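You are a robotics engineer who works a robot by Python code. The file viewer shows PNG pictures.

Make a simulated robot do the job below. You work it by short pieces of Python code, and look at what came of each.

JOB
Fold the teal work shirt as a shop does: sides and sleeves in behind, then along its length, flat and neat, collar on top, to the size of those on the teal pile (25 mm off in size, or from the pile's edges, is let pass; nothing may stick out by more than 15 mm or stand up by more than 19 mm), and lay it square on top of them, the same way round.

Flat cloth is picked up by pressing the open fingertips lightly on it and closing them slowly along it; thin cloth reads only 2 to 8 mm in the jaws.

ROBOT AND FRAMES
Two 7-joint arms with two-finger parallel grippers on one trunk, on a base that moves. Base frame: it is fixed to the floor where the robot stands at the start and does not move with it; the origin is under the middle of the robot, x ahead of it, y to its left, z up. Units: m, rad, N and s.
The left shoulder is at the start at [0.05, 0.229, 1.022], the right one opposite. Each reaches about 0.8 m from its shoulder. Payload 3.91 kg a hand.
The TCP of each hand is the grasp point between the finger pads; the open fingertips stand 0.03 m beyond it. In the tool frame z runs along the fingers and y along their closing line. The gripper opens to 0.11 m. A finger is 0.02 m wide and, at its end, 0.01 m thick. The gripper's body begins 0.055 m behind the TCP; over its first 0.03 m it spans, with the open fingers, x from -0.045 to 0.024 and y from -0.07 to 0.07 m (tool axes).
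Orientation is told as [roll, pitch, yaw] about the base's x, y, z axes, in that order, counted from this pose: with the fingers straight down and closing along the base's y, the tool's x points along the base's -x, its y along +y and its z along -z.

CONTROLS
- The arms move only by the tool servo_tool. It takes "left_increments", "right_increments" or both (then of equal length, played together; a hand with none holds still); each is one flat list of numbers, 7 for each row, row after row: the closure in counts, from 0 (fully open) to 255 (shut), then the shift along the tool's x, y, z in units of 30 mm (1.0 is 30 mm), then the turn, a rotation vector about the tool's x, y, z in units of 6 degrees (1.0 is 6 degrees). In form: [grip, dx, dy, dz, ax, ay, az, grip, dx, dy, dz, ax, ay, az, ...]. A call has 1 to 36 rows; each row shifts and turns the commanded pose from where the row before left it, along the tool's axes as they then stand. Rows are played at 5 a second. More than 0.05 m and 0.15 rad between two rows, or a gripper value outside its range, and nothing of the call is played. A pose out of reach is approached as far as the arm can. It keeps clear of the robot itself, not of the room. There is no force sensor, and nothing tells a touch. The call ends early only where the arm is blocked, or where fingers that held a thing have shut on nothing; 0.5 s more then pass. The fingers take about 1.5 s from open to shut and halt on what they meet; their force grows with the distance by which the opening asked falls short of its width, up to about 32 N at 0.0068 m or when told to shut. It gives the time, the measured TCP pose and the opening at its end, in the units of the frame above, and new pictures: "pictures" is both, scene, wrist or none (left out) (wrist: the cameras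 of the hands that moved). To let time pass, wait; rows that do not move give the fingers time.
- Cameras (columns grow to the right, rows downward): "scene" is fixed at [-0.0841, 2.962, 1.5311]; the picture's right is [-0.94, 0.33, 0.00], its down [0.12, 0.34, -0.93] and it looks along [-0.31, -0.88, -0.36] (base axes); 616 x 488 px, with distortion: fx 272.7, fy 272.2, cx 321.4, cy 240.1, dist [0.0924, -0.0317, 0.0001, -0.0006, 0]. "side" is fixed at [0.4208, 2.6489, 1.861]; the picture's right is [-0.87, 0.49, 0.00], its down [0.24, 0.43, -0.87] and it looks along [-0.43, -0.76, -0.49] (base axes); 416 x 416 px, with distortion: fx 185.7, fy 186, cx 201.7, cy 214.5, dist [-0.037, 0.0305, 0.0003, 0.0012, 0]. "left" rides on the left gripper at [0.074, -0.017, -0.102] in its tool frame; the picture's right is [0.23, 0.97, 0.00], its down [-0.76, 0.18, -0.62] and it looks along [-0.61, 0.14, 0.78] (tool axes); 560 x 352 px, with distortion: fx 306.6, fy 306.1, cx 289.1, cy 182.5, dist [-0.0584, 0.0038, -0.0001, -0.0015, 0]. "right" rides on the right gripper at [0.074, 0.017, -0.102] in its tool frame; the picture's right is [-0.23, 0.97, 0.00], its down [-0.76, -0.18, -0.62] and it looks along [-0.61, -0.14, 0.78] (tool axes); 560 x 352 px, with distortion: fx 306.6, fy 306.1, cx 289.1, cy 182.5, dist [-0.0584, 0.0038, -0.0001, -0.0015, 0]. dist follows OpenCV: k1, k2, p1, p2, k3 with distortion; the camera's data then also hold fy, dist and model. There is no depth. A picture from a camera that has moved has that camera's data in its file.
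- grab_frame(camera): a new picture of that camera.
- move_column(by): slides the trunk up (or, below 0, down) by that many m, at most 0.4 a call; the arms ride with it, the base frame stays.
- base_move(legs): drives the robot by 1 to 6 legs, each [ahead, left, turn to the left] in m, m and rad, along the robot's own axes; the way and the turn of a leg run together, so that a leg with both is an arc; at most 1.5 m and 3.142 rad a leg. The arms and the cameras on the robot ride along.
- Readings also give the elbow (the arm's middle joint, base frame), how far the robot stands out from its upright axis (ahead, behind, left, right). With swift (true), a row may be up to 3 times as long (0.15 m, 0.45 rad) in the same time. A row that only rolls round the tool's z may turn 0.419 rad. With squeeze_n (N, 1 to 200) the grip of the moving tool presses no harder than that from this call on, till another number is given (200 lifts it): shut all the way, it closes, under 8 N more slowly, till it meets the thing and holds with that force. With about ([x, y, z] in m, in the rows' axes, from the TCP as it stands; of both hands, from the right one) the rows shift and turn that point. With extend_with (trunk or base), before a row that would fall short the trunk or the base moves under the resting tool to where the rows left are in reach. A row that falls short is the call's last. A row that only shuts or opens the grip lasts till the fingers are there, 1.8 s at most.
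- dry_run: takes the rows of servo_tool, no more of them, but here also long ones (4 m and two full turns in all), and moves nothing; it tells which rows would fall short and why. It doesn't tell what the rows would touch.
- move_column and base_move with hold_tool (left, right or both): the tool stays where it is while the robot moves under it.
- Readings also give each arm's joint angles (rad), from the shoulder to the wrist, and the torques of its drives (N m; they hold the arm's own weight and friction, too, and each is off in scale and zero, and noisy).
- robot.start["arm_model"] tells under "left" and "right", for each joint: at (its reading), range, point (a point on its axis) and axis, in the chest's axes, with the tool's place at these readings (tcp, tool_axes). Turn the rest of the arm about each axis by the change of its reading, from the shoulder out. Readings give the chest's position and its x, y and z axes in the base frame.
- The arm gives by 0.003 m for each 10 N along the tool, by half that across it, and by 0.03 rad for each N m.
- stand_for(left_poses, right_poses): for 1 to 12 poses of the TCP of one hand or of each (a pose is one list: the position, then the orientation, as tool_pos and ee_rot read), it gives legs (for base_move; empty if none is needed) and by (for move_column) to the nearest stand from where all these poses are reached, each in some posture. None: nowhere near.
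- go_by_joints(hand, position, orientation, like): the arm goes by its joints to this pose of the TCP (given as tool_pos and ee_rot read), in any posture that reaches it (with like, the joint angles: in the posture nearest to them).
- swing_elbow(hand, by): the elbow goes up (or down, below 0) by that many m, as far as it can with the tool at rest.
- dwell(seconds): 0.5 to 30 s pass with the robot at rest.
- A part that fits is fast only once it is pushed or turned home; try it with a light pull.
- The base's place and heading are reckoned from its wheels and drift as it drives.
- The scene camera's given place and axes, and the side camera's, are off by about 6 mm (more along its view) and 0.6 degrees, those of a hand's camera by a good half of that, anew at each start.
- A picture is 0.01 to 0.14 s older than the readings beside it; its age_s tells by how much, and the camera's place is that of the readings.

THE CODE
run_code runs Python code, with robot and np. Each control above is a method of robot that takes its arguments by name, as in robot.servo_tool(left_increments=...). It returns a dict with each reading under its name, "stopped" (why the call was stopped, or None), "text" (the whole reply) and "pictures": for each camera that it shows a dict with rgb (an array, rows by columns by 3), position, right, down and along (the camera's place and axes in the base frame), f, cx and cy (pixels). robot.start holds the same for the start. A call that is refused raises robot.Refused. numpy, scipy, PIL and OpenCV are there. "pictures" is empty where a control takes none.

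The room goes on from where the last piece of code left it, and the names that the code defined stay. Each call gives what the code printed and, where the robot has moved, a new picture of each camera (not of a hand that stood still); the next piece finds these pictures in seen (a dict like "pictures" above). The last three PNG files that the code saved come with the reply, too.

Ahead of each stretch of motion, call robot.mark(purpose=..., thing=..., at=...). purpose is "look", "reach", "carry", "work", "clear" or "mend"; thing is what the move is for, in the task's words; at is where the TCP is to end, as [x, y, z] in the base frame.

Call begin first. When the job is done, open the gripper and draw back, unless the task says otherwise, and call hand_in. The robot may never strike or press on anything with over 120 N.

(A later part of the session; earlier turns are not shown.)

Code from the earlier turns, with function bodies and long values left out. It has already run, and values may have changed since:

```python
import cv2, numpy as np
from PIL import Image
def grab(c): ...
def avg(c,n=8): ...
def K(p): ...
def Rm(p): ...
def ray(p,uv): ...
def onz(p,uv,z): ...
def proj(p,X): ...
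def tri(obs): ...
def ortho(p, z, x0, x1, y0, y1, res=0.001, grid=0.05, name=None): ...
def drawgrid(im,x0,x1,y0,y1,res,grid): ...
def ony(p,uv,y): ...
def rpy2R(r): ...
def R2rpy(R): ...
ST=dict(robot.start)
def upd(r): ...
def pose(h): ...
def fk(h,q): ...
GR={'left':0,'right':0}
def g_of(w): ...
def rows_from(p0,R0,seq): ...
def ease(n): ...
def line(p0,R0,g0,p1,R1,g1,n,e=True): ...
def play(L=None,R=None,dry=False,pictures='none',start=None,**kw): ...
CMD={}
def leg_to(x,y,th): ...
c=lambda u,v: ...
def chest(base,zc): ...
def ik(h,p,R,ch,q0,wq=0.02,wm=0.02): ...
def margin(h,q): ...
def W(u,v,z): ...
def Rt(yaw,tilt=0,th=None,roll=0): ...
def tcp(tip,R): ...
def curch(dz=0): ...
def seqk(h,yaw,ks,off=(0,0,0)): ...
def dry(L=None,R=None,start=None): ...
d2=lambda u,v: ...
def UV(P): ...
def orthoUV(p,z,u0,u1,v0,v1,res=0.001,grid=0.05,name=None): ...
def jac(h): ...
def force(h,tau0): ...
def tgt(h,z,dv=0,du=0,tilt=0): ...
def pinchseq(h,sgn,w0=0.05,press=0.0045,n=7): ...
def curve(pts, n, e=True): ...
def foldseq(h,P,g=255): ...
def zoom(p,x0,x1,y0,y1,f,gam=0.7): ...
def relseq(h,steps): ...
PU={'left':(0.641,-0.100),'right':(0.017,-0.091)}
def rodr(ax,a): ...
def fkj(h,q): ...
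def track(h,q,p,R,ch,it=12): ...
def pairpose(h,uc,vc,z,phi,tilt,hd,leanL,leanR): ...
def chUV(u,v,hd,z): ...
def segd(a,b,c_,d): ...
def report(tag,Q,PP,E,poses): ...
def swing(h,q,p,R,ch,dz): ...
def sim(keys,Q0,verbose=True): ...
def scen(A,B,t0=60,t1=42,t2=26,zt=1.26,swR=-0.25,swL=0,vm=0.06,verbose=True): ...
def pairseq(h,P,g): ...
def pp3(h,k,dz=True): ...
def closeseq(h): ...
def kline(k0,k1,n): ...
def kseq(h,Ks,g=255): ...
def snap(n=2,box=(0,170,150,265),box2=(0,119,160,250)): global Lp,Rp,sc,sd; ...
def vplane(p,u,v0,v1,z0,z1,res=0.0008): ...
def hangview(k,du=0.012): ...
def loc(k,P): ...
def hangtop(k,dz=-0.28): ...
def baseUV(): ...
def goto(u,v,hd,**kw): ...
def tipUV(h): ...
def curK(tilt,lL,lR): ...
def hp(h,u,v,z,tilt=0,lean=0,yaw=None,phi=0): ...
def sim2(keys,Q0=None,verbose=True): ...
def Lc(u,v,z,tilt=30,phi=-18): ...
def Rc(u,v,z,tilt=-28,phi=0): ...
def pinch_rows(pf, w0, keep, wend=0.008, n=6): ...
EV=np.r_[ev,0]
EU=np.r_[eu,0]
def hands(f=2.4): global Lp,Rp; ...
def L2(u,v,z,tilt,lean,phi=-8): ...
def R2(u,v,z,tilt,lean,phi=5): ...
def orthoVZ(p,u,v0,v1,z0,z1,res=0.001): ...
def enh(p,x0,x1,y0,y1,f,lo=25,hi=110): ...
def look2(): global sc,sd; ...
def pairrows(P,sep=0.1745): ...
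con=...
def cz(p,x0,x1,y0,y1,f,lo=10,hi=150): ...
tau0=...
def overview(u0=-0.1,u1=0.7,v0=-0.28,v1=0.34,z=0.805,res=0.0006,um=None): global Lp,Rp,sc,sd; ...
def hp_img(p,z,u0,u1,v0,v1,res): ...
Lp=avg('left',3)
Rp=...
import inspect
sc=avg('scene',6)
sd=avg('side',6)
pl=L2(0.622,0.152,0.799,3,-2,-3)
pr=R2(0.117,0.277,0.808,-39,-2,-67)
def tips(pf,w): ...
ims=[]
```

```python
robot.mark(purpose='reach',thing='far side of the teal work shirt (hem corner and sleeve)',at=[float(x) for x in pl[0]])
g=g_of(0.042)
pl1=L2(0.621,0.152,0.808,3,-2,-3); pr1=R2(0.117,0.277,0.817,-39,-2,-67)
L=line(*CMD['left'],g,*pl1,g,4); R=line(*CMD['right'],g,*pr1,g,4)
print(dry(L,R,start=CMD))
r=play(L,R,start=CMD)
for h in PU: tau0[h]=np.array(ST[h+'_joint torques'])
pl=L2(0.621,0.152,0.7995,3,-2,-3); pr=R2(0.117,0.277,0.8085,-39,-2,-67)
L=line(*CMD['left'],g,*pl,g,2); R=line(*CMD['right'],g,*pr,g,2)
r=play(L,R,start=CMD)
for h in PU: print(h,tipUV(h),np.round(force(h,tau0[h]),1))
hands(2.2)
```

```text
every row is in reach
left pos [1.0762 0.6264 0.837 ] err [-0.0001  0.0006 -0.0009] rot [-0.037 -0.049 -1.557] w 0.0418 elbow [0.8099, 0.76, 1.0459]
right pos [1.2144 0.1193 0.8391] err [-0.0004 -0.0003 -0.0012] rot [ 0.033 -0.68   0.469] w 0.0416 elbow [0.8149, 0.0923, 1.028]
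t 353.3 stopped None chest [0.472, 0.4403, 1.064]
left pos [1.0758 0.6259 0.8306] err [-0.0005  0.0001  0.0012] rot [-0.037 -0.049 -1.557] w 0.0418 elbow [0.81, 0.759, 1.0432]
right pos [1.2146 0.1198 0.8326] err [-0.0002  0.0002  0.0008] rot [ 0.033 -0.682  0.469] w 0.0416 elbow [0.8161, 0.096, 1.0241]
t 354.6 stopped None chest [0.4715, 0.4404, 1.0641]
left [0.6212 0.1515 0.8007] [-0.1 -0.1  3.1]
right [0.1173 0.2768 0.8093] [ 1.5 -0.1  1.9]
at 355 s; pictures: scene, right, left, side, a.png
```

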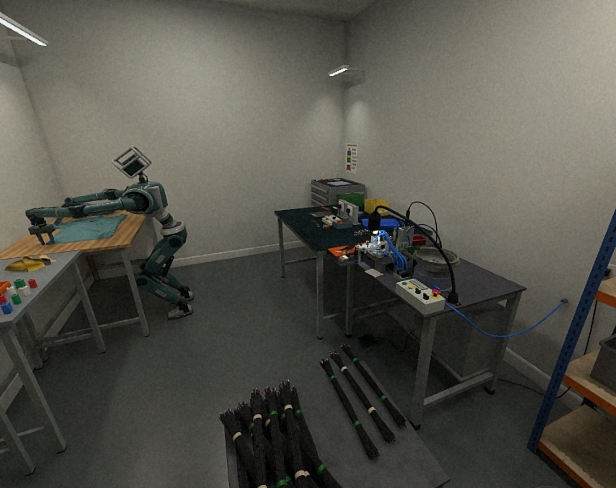

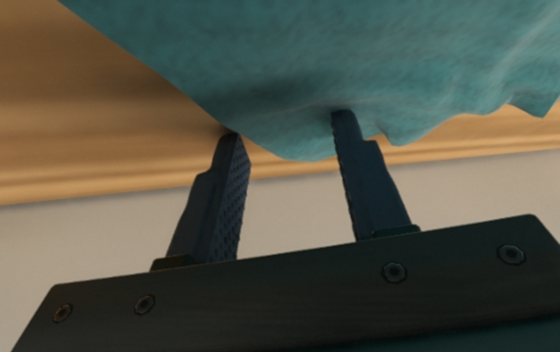

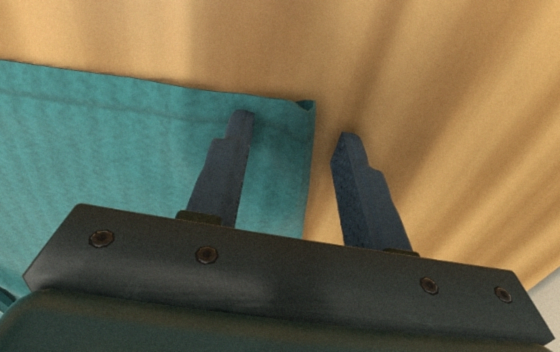

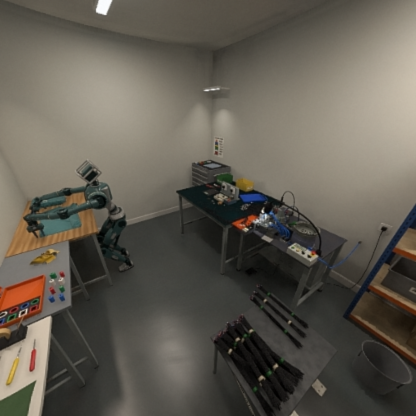

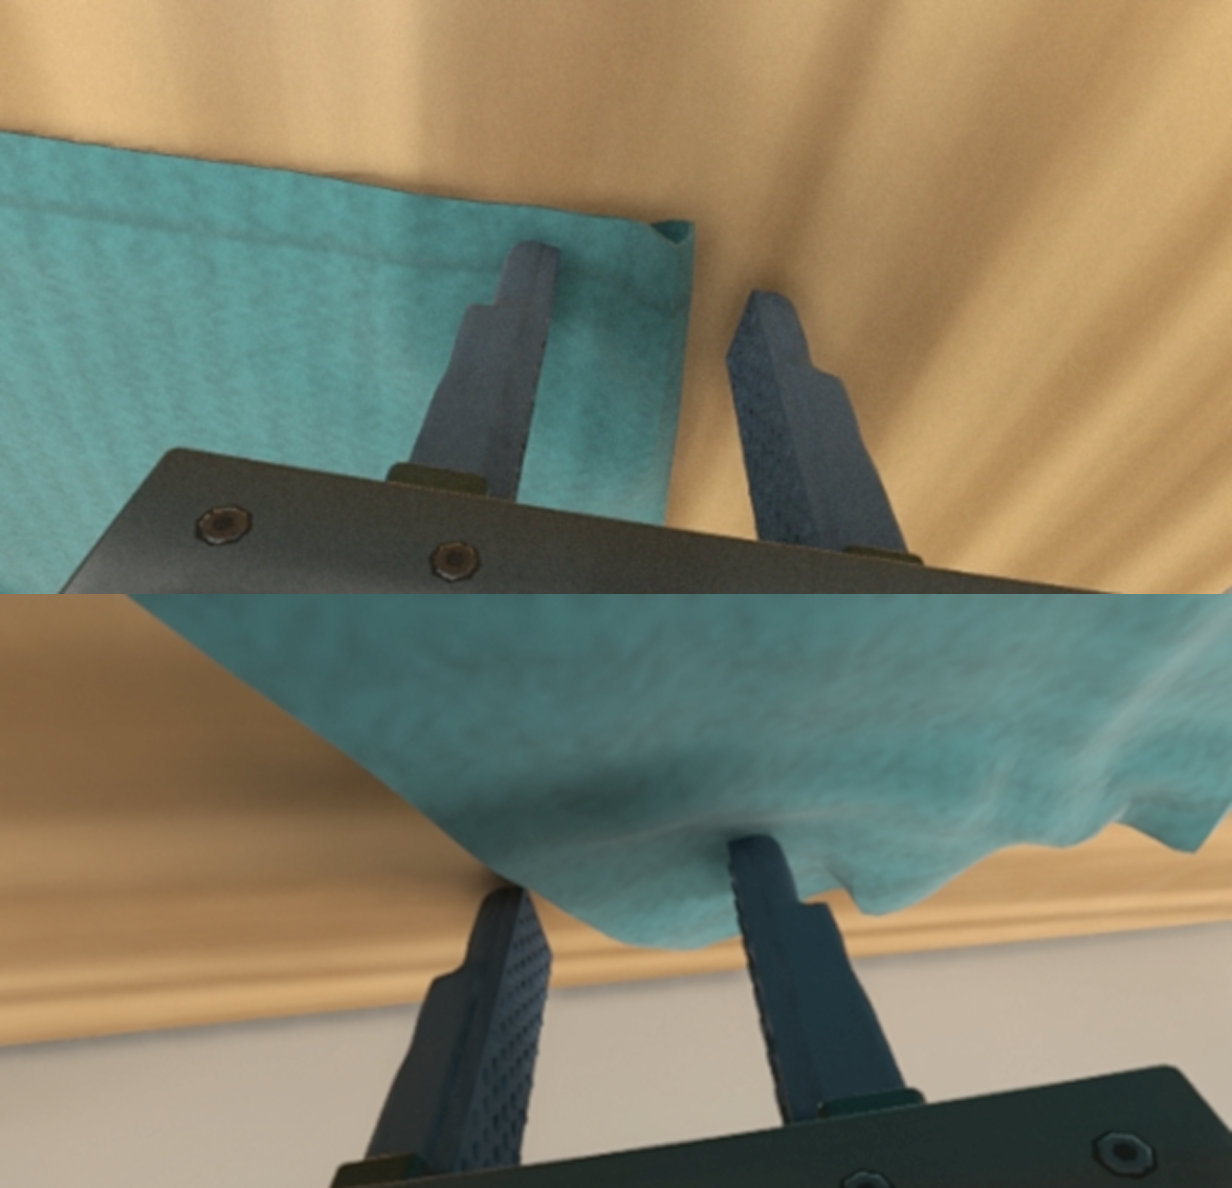

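```python
robot.mark(purpose='work',thing='pinch the far side of the teal work shirt',at=[float(x) for x in pl[0]])
L=pinch_rows(pl,0.042,-EV); R=pinch_rows(pr,0.042,EU)
r=play(L,R,start=CMD)
for h in PU: print(h,tipUV(h),np.round(force(h,tau0[h]),1))
hands(2.2)
```

```text
left pos [1.0573 0.6252 0.8314] err [ 0.     -0.0005  0.0013] rot [-0.031 -0.052 -1.56 ] w 0.0034 elbow [0.8031, 0.7821, 1.0479]
right pos [1.2056 0.1358 0.8332] err [-0.0003 -0.0006  0.0009] rot [ 0.032 -0.684  0.468] w 0.003 elbow [0.8058, 0.072, 1.034]
t 356.5 stopped None chest [0.4715, 0.4403, 1.0646]
left [0.6216 0.1332 0.8015] [ 0.2 -0.6  3.3]
right [0.1338 0.2689 0.81  ] [-0.7 -0.7  3.4]
at 356 s; pictures: scene, right, left, side, a.png
```

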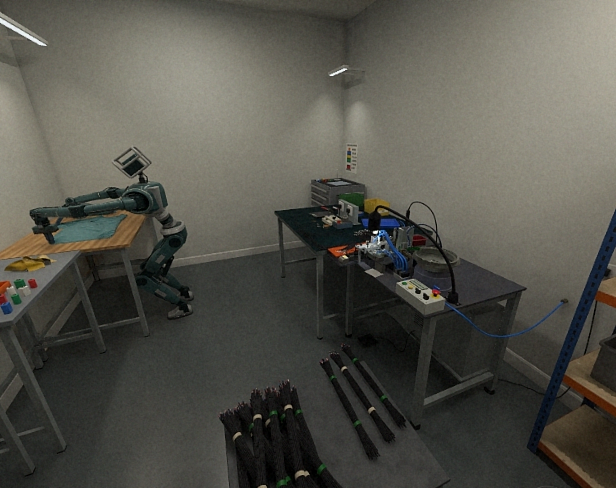

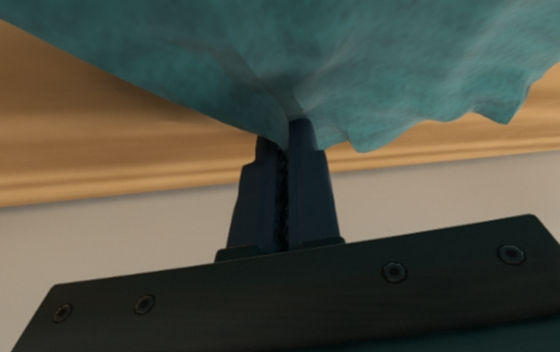

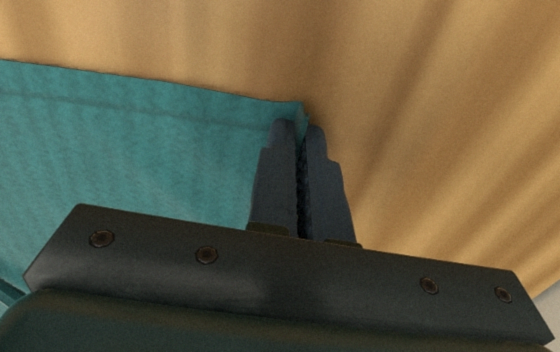

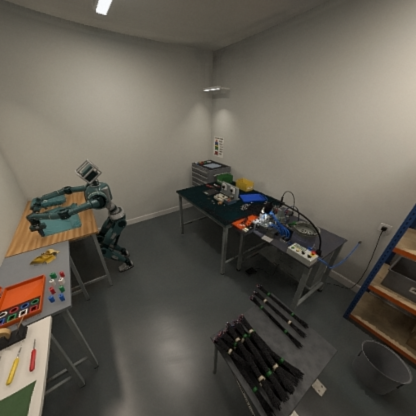

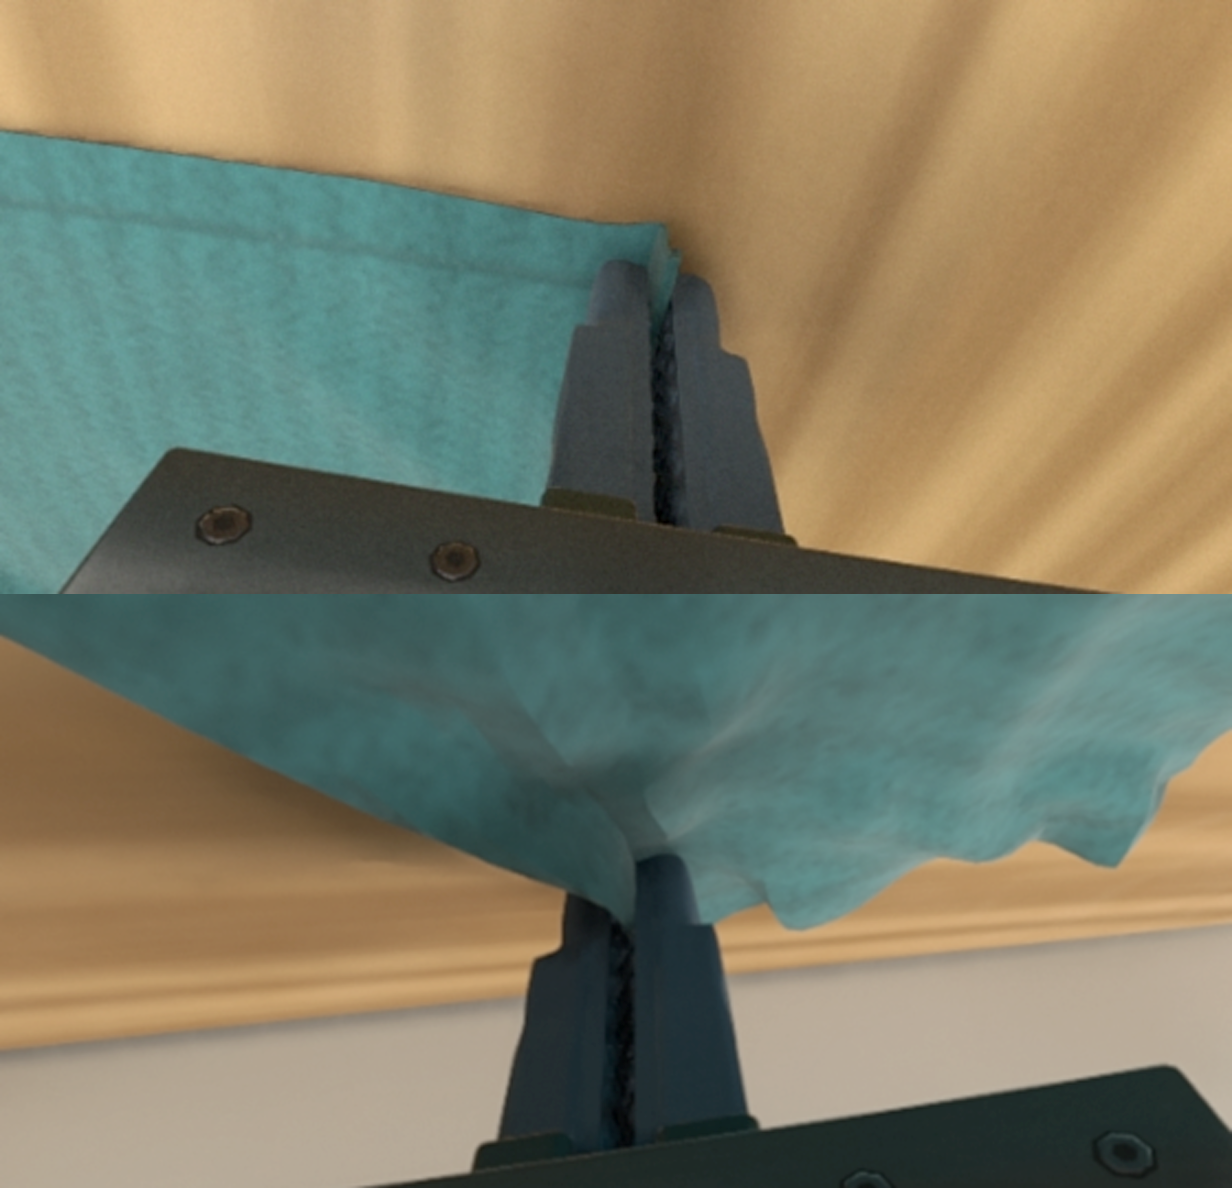

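```python
from scipy.interpolate import PchipInterpolator as PCH
tk=[0,0.25,0.5,0.75,1.0]
KL=np.array([(0.6216,0.133,0.800,3,-2,-3),(0.622,0.106,0.833,3,4,-3),(0.622,0.074,0.857,3,10,-3),(0.622,0.044,0.841,3,17,-3),(0.622,0.018,0.82,3,22,-3)])
KR=np.array([(0.134,0.269,0.809,-39,-2,-67),(0.134,0.187,0.897,-32,5,-35),(0.134,0.09,0.965,-26,15,0),(0.134,0.002,0.897,-14,18,30),(0.134,-0.075,0.835,-2,18,50)])
fL=PCH(tk,KL); fR=PCH(tk,KR)
ts=ease(20)*0.8
L=[(*L2(*fL(t)),255) for t in ts]; R=[(*R2(*fR(t)),255) for t in ts]
print(dry(L,R,start=CMD))
print([round(float(np.linalg.norm(fL(t)[:3]-fR(t)[:3])),3) for t in np.linspace(0,1,11)])
ts2=ease(26)
print(dry([(*L2(*fL(t)),255) for t in ts2],[(*R2(*fR(t)),255) for t in ts2],start=CMD))
b=baseUV()
Q=sim2([(str(t),L2(*fL(t)),R2(*fR(t)),b) for t in tk[1:]])
```

```text
every row is in reach
[0.506, 0.502, 0.5, 0.498, 0.499, 0.5, 0.497, 0.494, 0.493, 0.494, 0.497]
every row is in reach
0.25 err 0.000 0.000 L [ 1.58  0.54 -1.62  1.34  1.58 -1.44 -0.8 ] R [ 1.67  0.81 -1.71  0.98  2.04 -1.12 -0.89] m 0.57 0.82 Relb [ 0.03 -0.2   1.09] d 0.46
0.5 err 0.000 0.000 L [ 1.62  0.67 -1.62  1.63  1.5  -1.41 -0.63] R [ 1.83  1.05 -1.66  1.34  2.02 -1.35 -1.25] m 0.60 0.66 Relb [-0.02 -0.26  1.11] d 0.46
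0.75 err 0.000 0.000 L [ 1.6   0.77 -1.65  1.88  1.33 -1.33 -0.45] R [ 1.76  1.27 -1.69  1.71  1.91 -1.33 -1.66] m 0.64 0.67 Relb [-0.05 -0.31  1.08] d 0.46
1.0 err 0.000 0.000 L [ 1.56  0.83 -1.69  2.05  1.15 -1.28 -0.3 ] R [ 1.69  1.49 -1.76  2.06  1.68 -1.21 -1.91] m 0.47 0.45 Relb [-0.06 -0.38  1.07] d 0.46
at 356 s; pictures: scene, side
```

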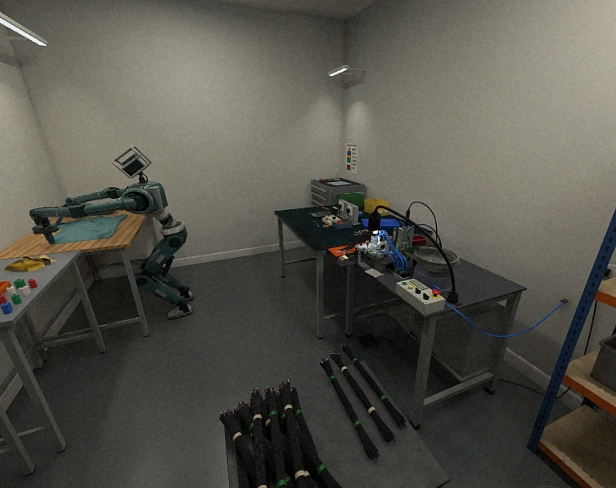

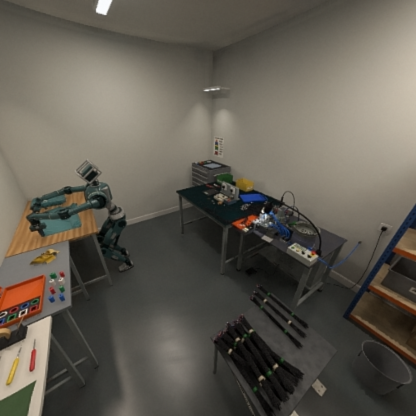

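```python
KR[1,0]=0.138;KR[2,0]=0.14;KR[3,0]=0.137
fR=PCH(tk,KR)
robot.mark(purpose='work',thing='fold the far side and sleeve of the teal work shirt in',at=[float(x) for x in L2(*fL(1.0))[0]])
ts=ease(14)*0.55
L=[(*L2(*fL(t)),255) for t in ts]; R=[(*R2(*fR(t)),255) for t in ts]
r=play(L,R,start=CMD)
for h in PU: print(h,tipUV(h))
snap()
```

```text
left pos [0.9852 0.6217 0.8838] err [-0.      0.0002 -0.0015] rot [ 0.195 -0.05  -1.56 ] w 0.0034 elbow [0.7569, 0.8631, 1.077]
right pos [1.018  0.1262 0.9852] err [-0.0008  0.0003 -0.0011] rot [-0.277 -0.417  1.745] w 0.003 elbow [0.6969, -0.0462, 1.1042]
t 359.6 stopped None chest [0.472, 0.4404, 1.0641]
left [0.6223 0.0677 0.8544]
right [0.14   0.0709 0.9588]
at 362 s; pictures: scene, right, left, side, a.png, b.png
```

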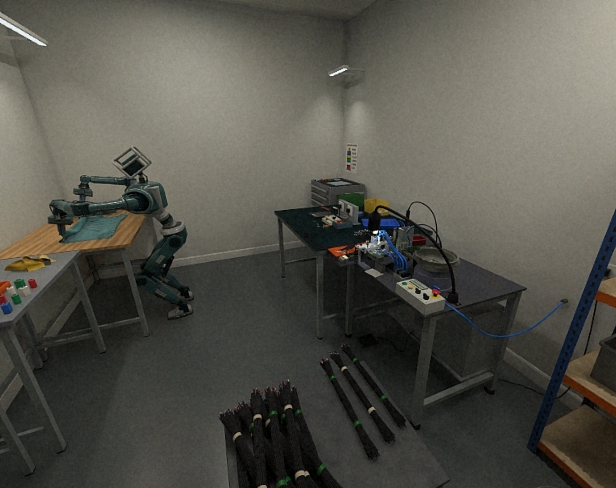

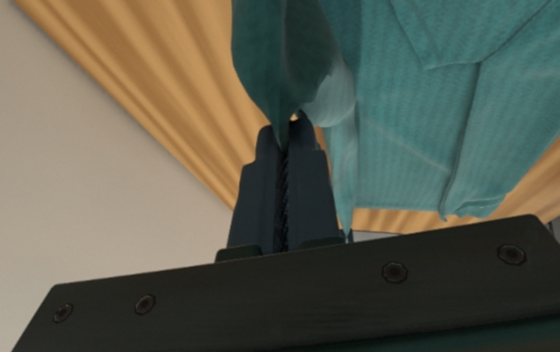

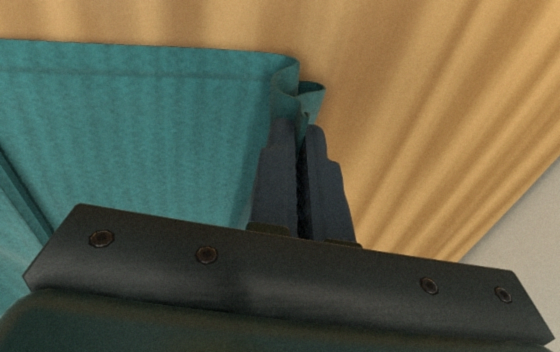

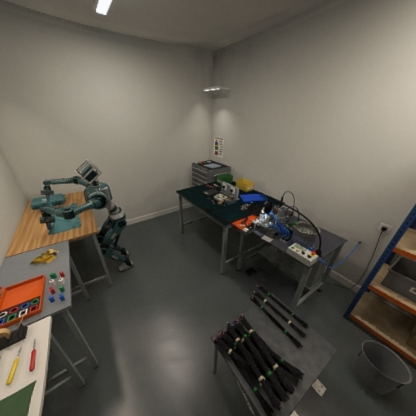

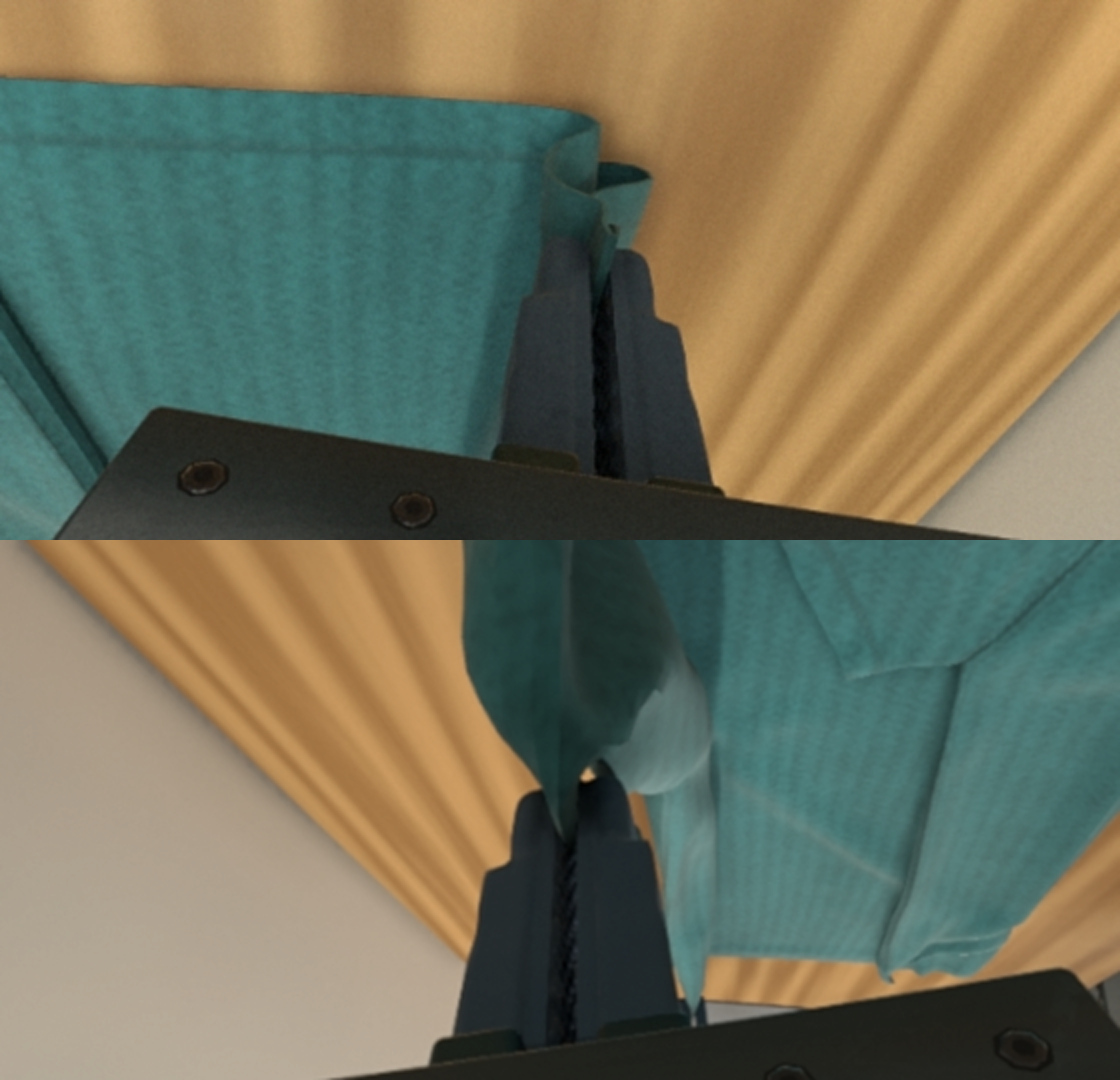

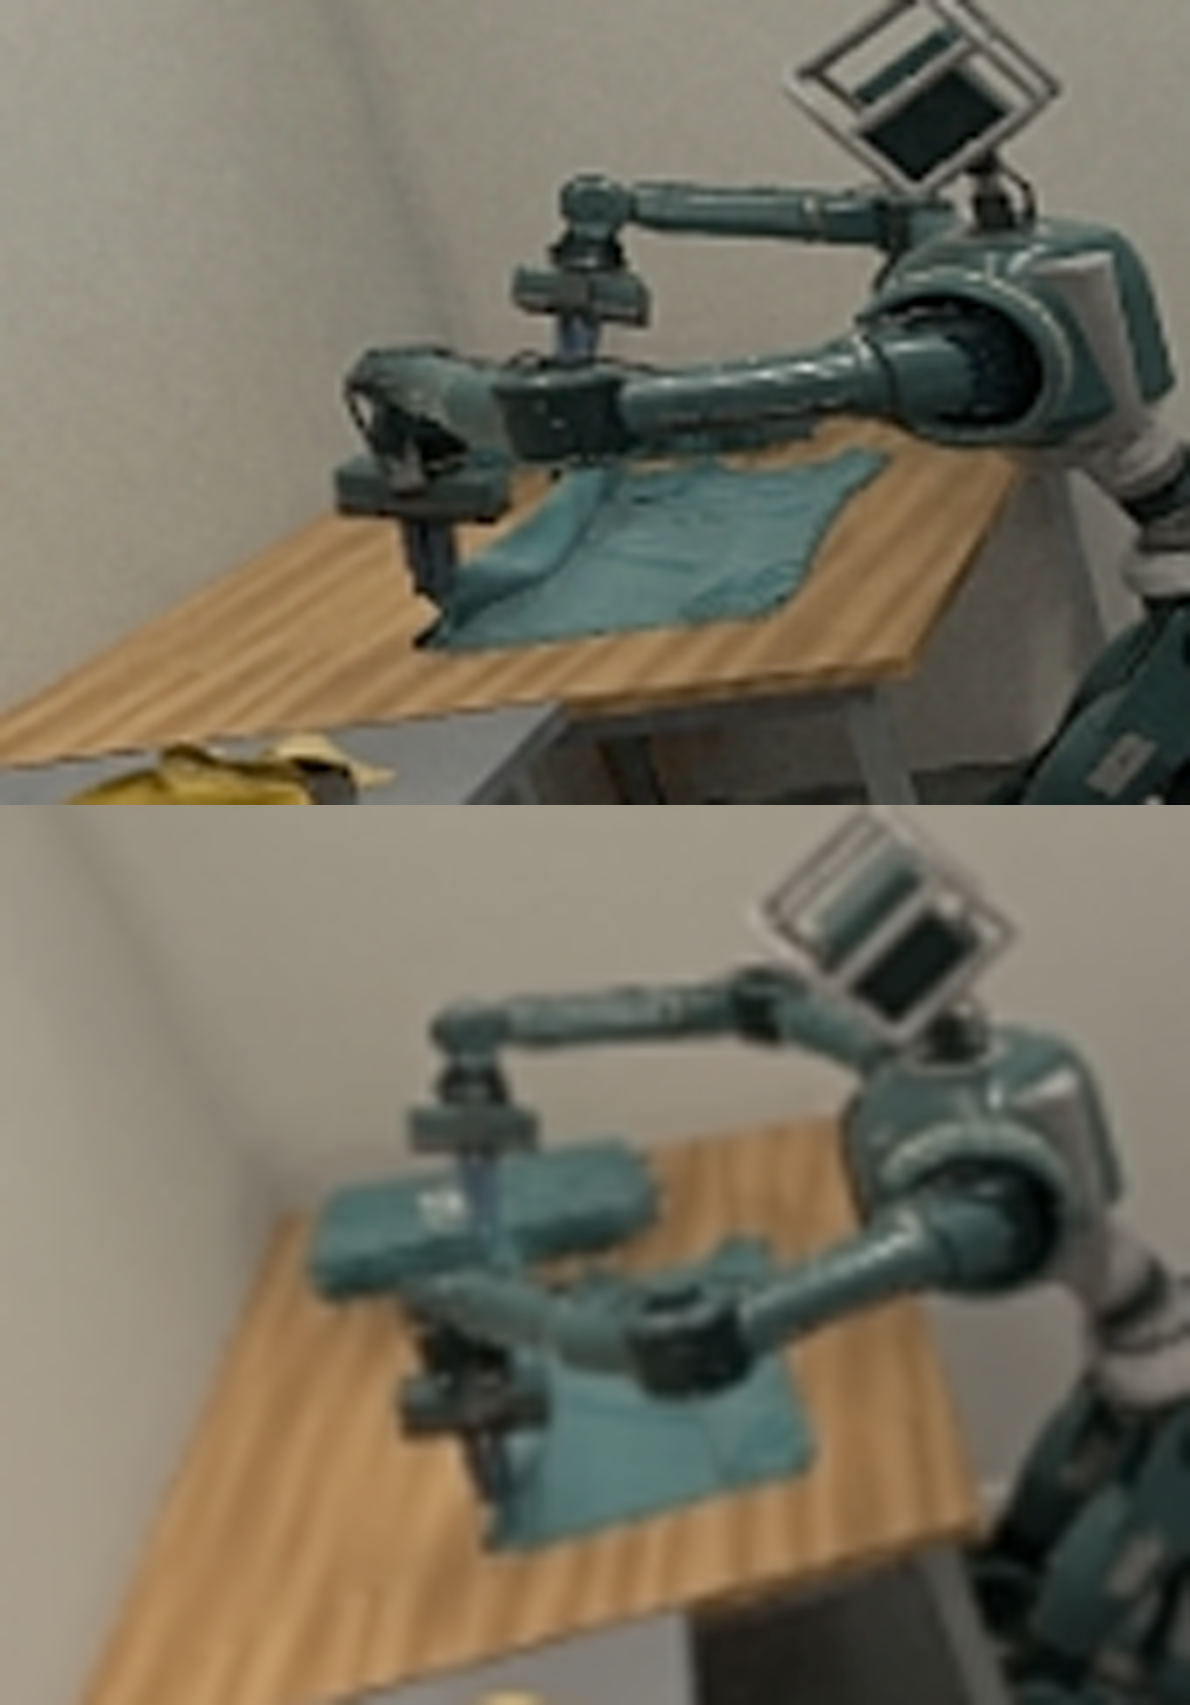

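```python
for z in (0.803,0.815,0.83):
    print(z,[np.round(UV(q),3)[:2].tolist() for q in onz(Lp,[(299,66),(326,90),(150,45),(0,39)],z)])
print('right cam: near flap edge, fold inner, etc')
print([np.round(UV(q),3)[:2].tolist() for q in onz(Rp,[(425,69),(481,61),(440,212),(356,205),(358,60),(490,215),(512,190)],0.803)])
Image.fromarray(cz(Lp,230,370,30,170,7,15,160)).save('a.png')
Image.fromarray(cz(Rp,200,560,0,260,3.3,10,150)).save('b.png')
```

```text
0.803 [[[0.637, 0.08, 0.803]], [[0.624, 0.101, 0.803]], [[0.639, -0.002, 0.803]], [[0.636, -0.073, 0.803]]]
0.815 [[[0.642, 0.077, 0.815]], [[0.629, 0.096, 0.815]], [[0.644, 0.0, 0.815]], [[0.641, -0.066, 0.815]]]
0.83 [[[0.647, 0.072, 0.83]], [[0.636, 0.09, 0.83]], [[0.649, 0.003, 0.83]], [[0.646, -0.057, 0.83]]]
right cam: near flap edge, fold inner, etc
[[[0.253, -0.016, 0.803]], [[0.245, -0.064, 0.803]], [[0.636, -0.109, 0.803]], [[0.626, 0.058, 0.803]], [[0.239, 0.048, 0.803]], [[0.636, -0.201, 0.803]], [[0.518, -0.194, 0.803]]]
at 362 s; pictures: a.png, b.png
```

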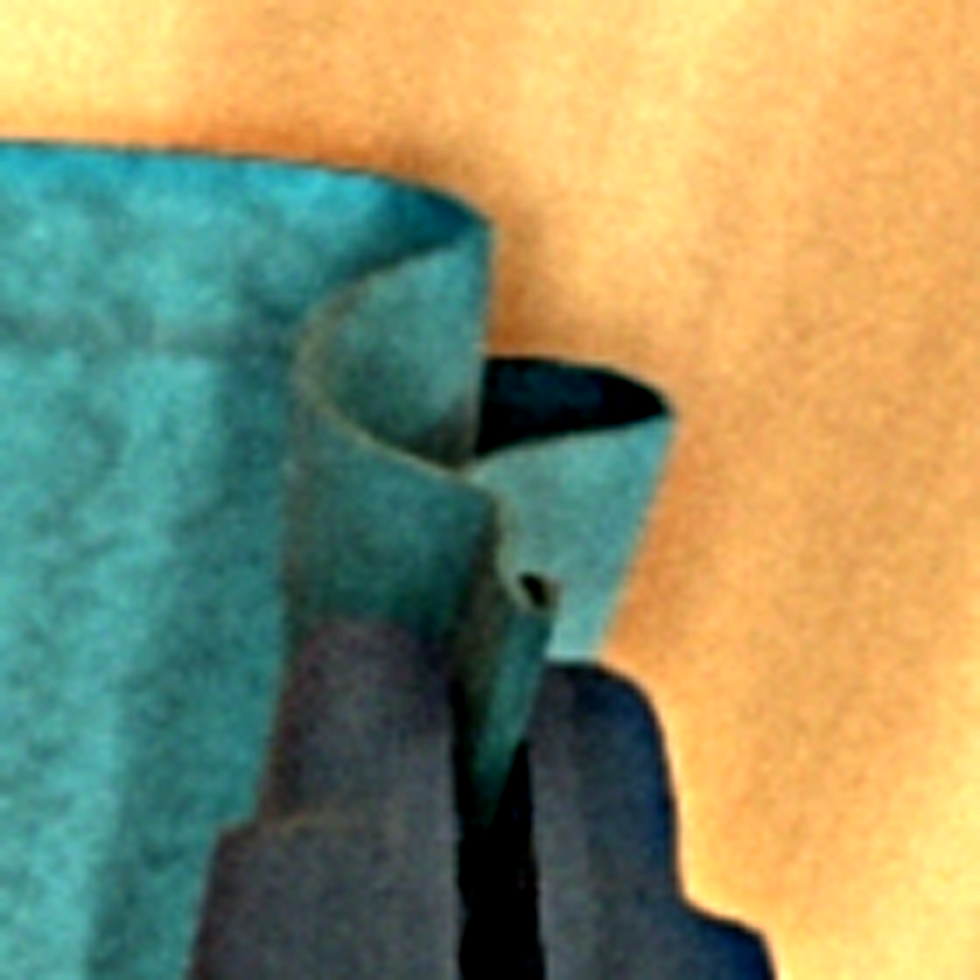

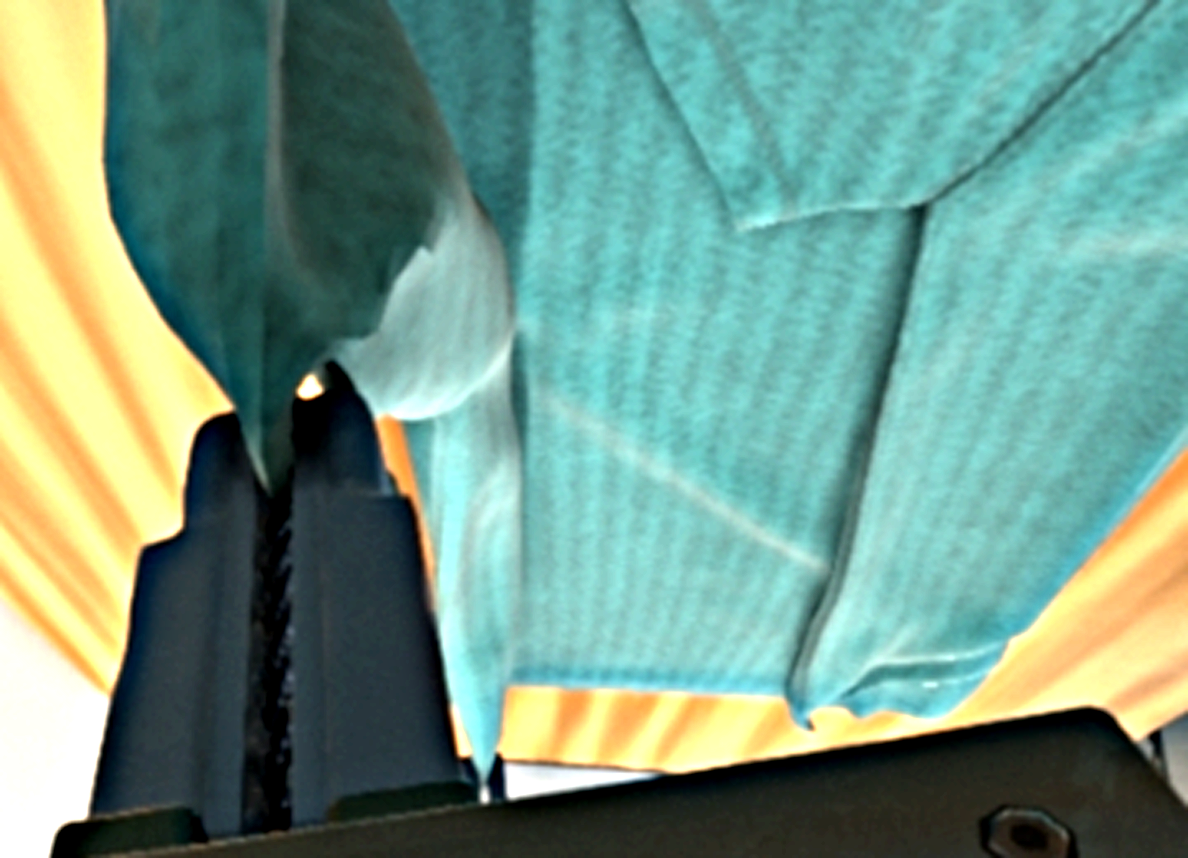

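```python
l0=fL(0.55); r0=fR(0.55)
tk2=[0,0.5,1.0]
fL2=PCH(tk2,np.array([l0,(0.622,0.032,0.843,3,17,-3),(0.622,0.0,0.824,3,22,-3)]))
fR2=PCH(tk2,np.array([r0,(0.137,-0.002,0.897,-14,18,30),(0.134,-0.065,0.843,-2,18,50)]))
ts=ease(13)
L=[(*L2(*fL2(t)),255) for t in ts]; R=[(*R2(*fR2(t)),255) for t in ts]
print(dry(L,R,start=CMD))
r=play(L,R,start=CMD)
for h in PU: print(h,tipUV(h))
snap()
```

```text
every row is in reach
left pos [0.9122 0.6167 0.8511] err [-0.     -0.0005 -0.0007] rot [ 0.384 -0.047 -1.558] w 0.0034 elbow [0.7238, 0.899, 1.0591]
right pos [0.8839 0.1165 0.8705] err [-0.0002 -0.0002 -0.001 ] rot [-0.316 -0.037  2.505] w 0.003 elbow [0.5972, -0.0902, 1.0659]
t 364.7 stopped None chest [0.4721, 0.4403, 1.0641]
left [ 0.6217 -0.      0.8233]
right [ 0.1339 -0.0652  0.842 ]
at 365 s; pictures: scene, right, left, side, a.png, b.png
```

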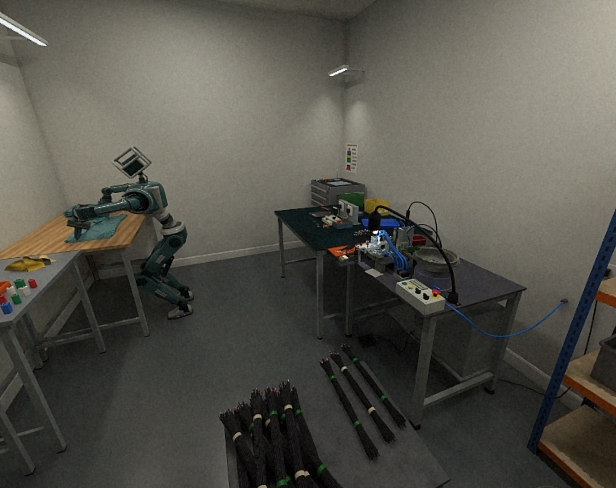

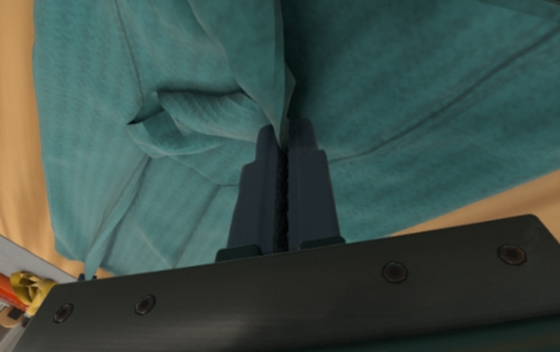

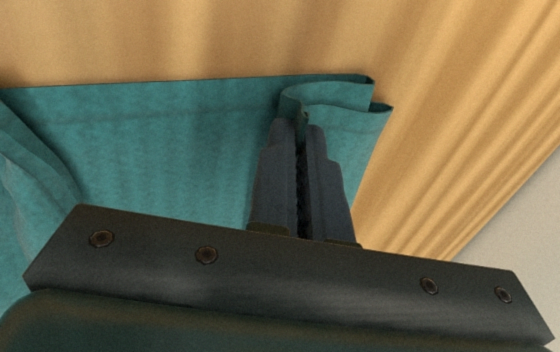

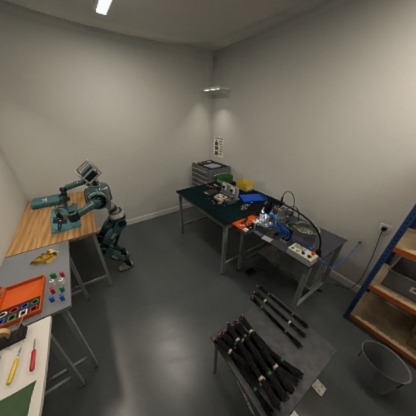

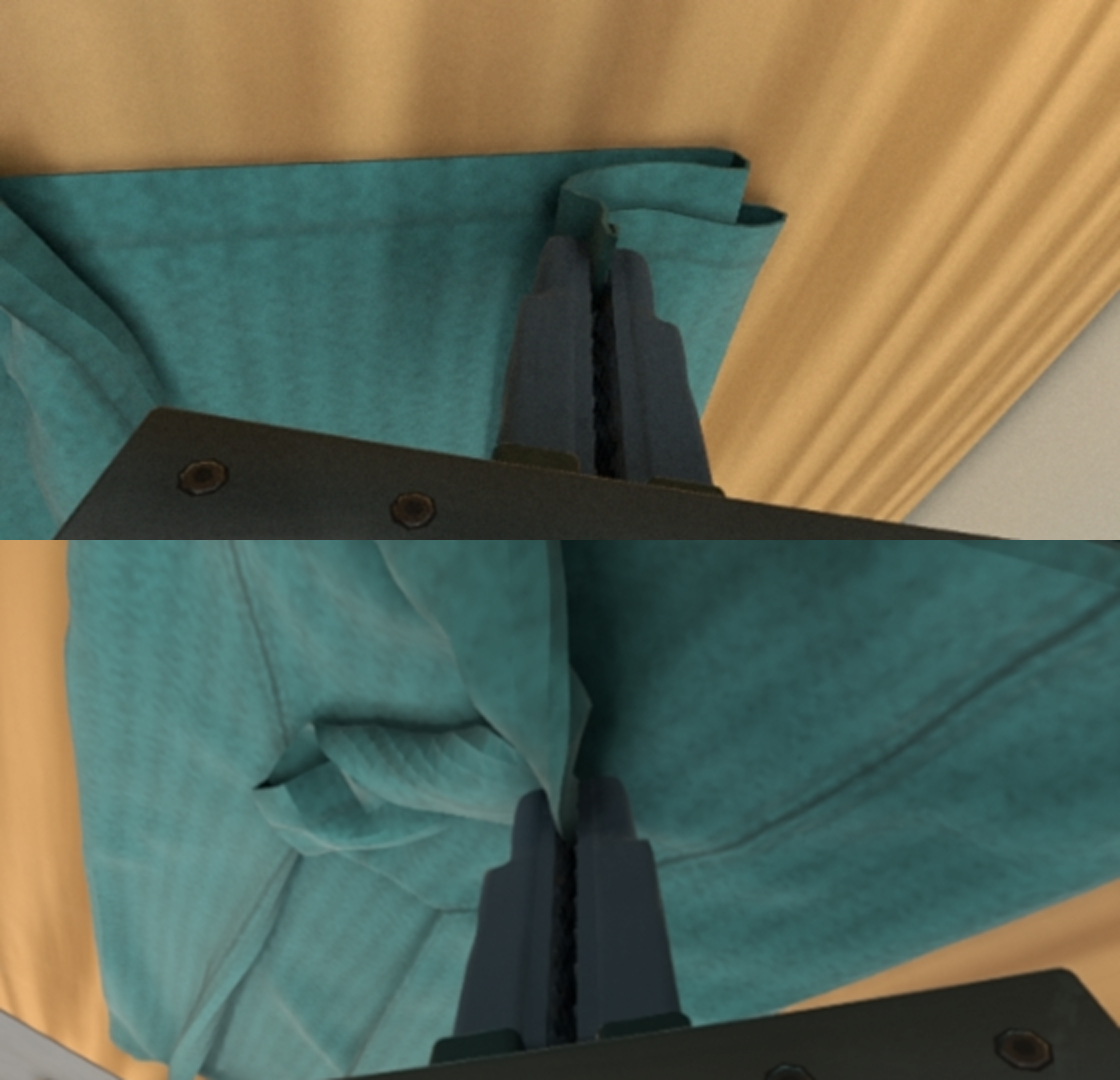

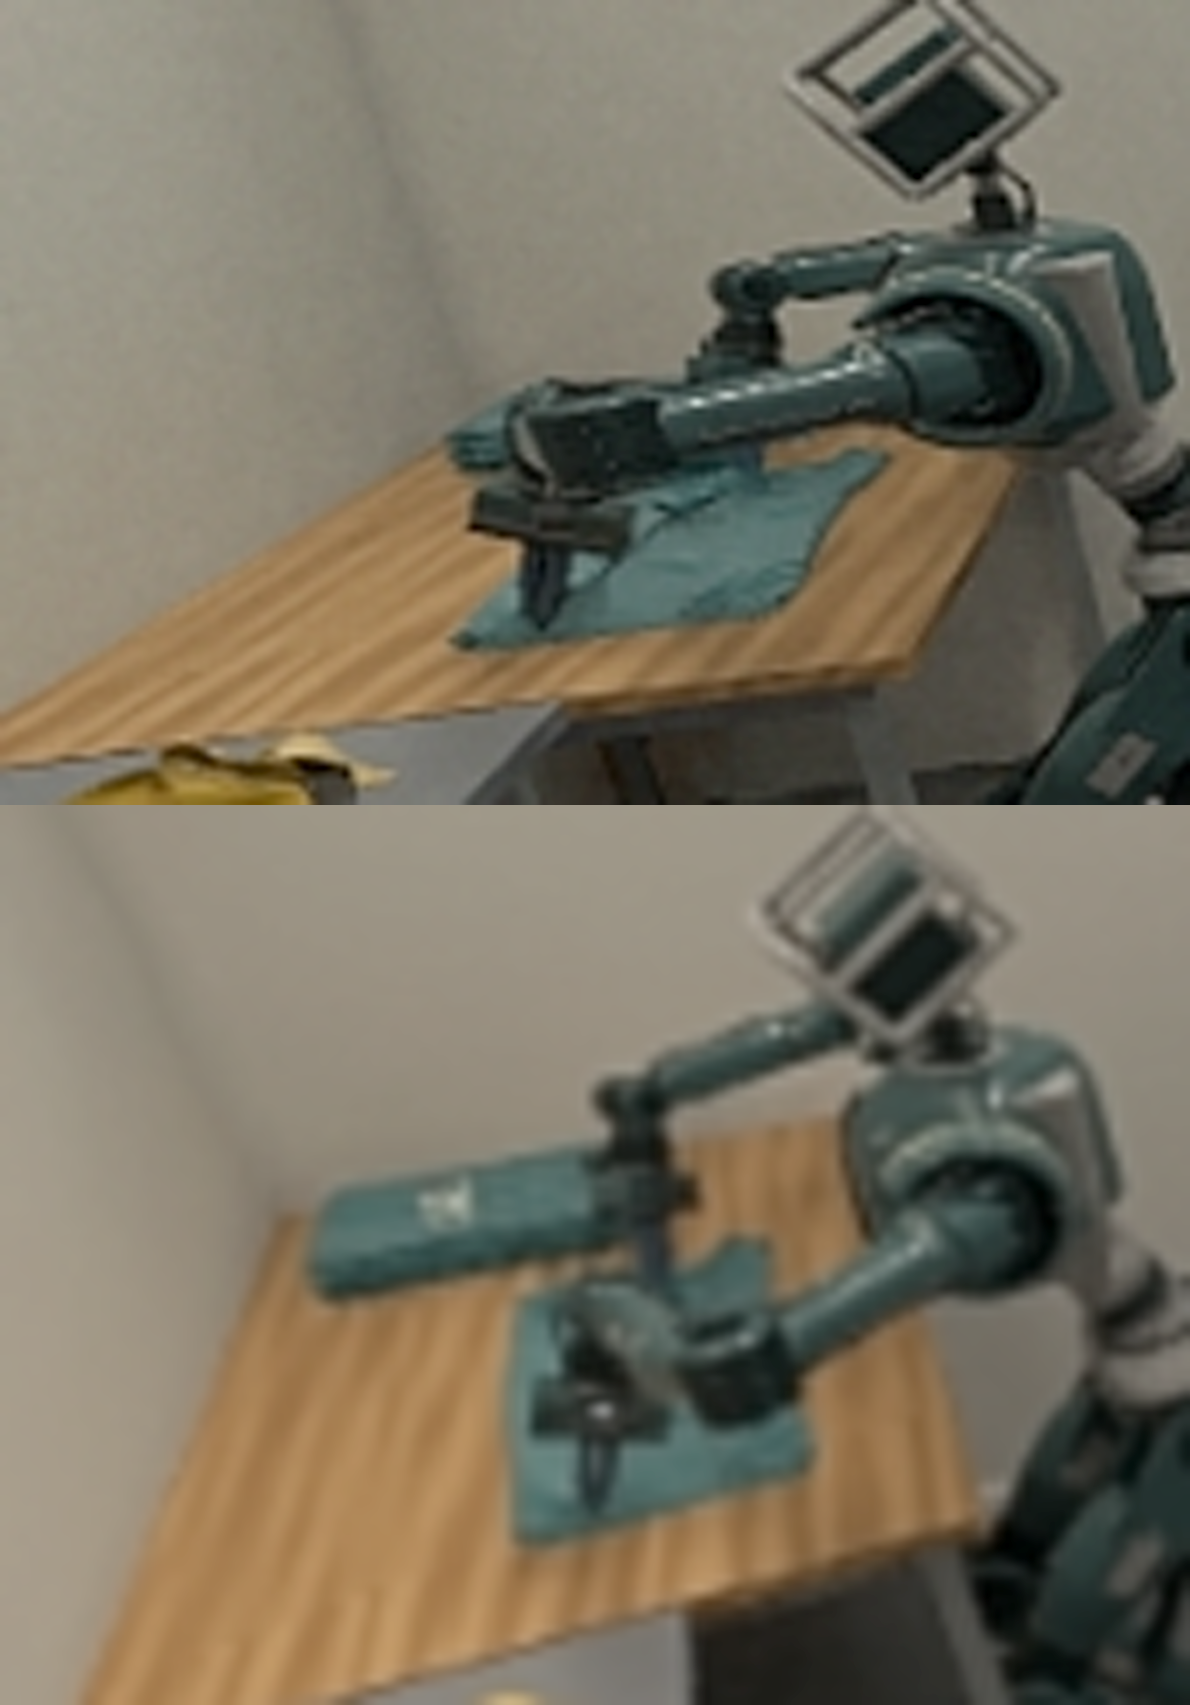

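```python
def uvs(p,pts,z): return [np.round(UV(q),3).ravel()[:2].tolist() for q in onz(p,pts,z).reshape(-1,3)]
print('L',uvs(Lp,[(374,80),(392,108),(372,155),(352,210)],0.804))
print('R far',uvs(Rp,[(34,0),(33,50),(38,130),(46,190),(53,232),(55,250)],0.805))
print('R near',uvs(Rp,[(560,170),(480,200),(400,233)],0.802))
print('R cuff',uvs(Rp,[(127,125),(156,92),(150,157),(243,90),(255,140)],0.82))
Image.fromarray(con(orthoUV(Rp,0.807,0.0,0.66,-0.24,0.2,0.0006),10,150)).save('a.png')
Image.fromarray(cz(Rp,0,360,0,290,3.6,10,150)).save('b.png')
Image.fromarray(con(orthoUV(sd,0.803,-0.1,0.75,-0.3,0.36,0.0009),15,200)).save('c.png')
```

```text
L [[0.643, 0.055], [0.625, 0.077], [0.587, 0.079], [0.527, 0.086]]
R far [[0.203, 0.107], [0.246, 0.108], [0.345, 0.106], [0.467, 0.099], [0.606, 0.089], [0.696, 0.086]]
R near [[0.065, -0.193], [0.109, -0.189], [0.172, -0.188]]
R cuff [[0.234, 0.02], [0.188, 0.009], [0.251, -0.004], [0.146, -0.033], [0.17, -0.056]]
at 365 s; pictures: a.png, b.png, c.png
```

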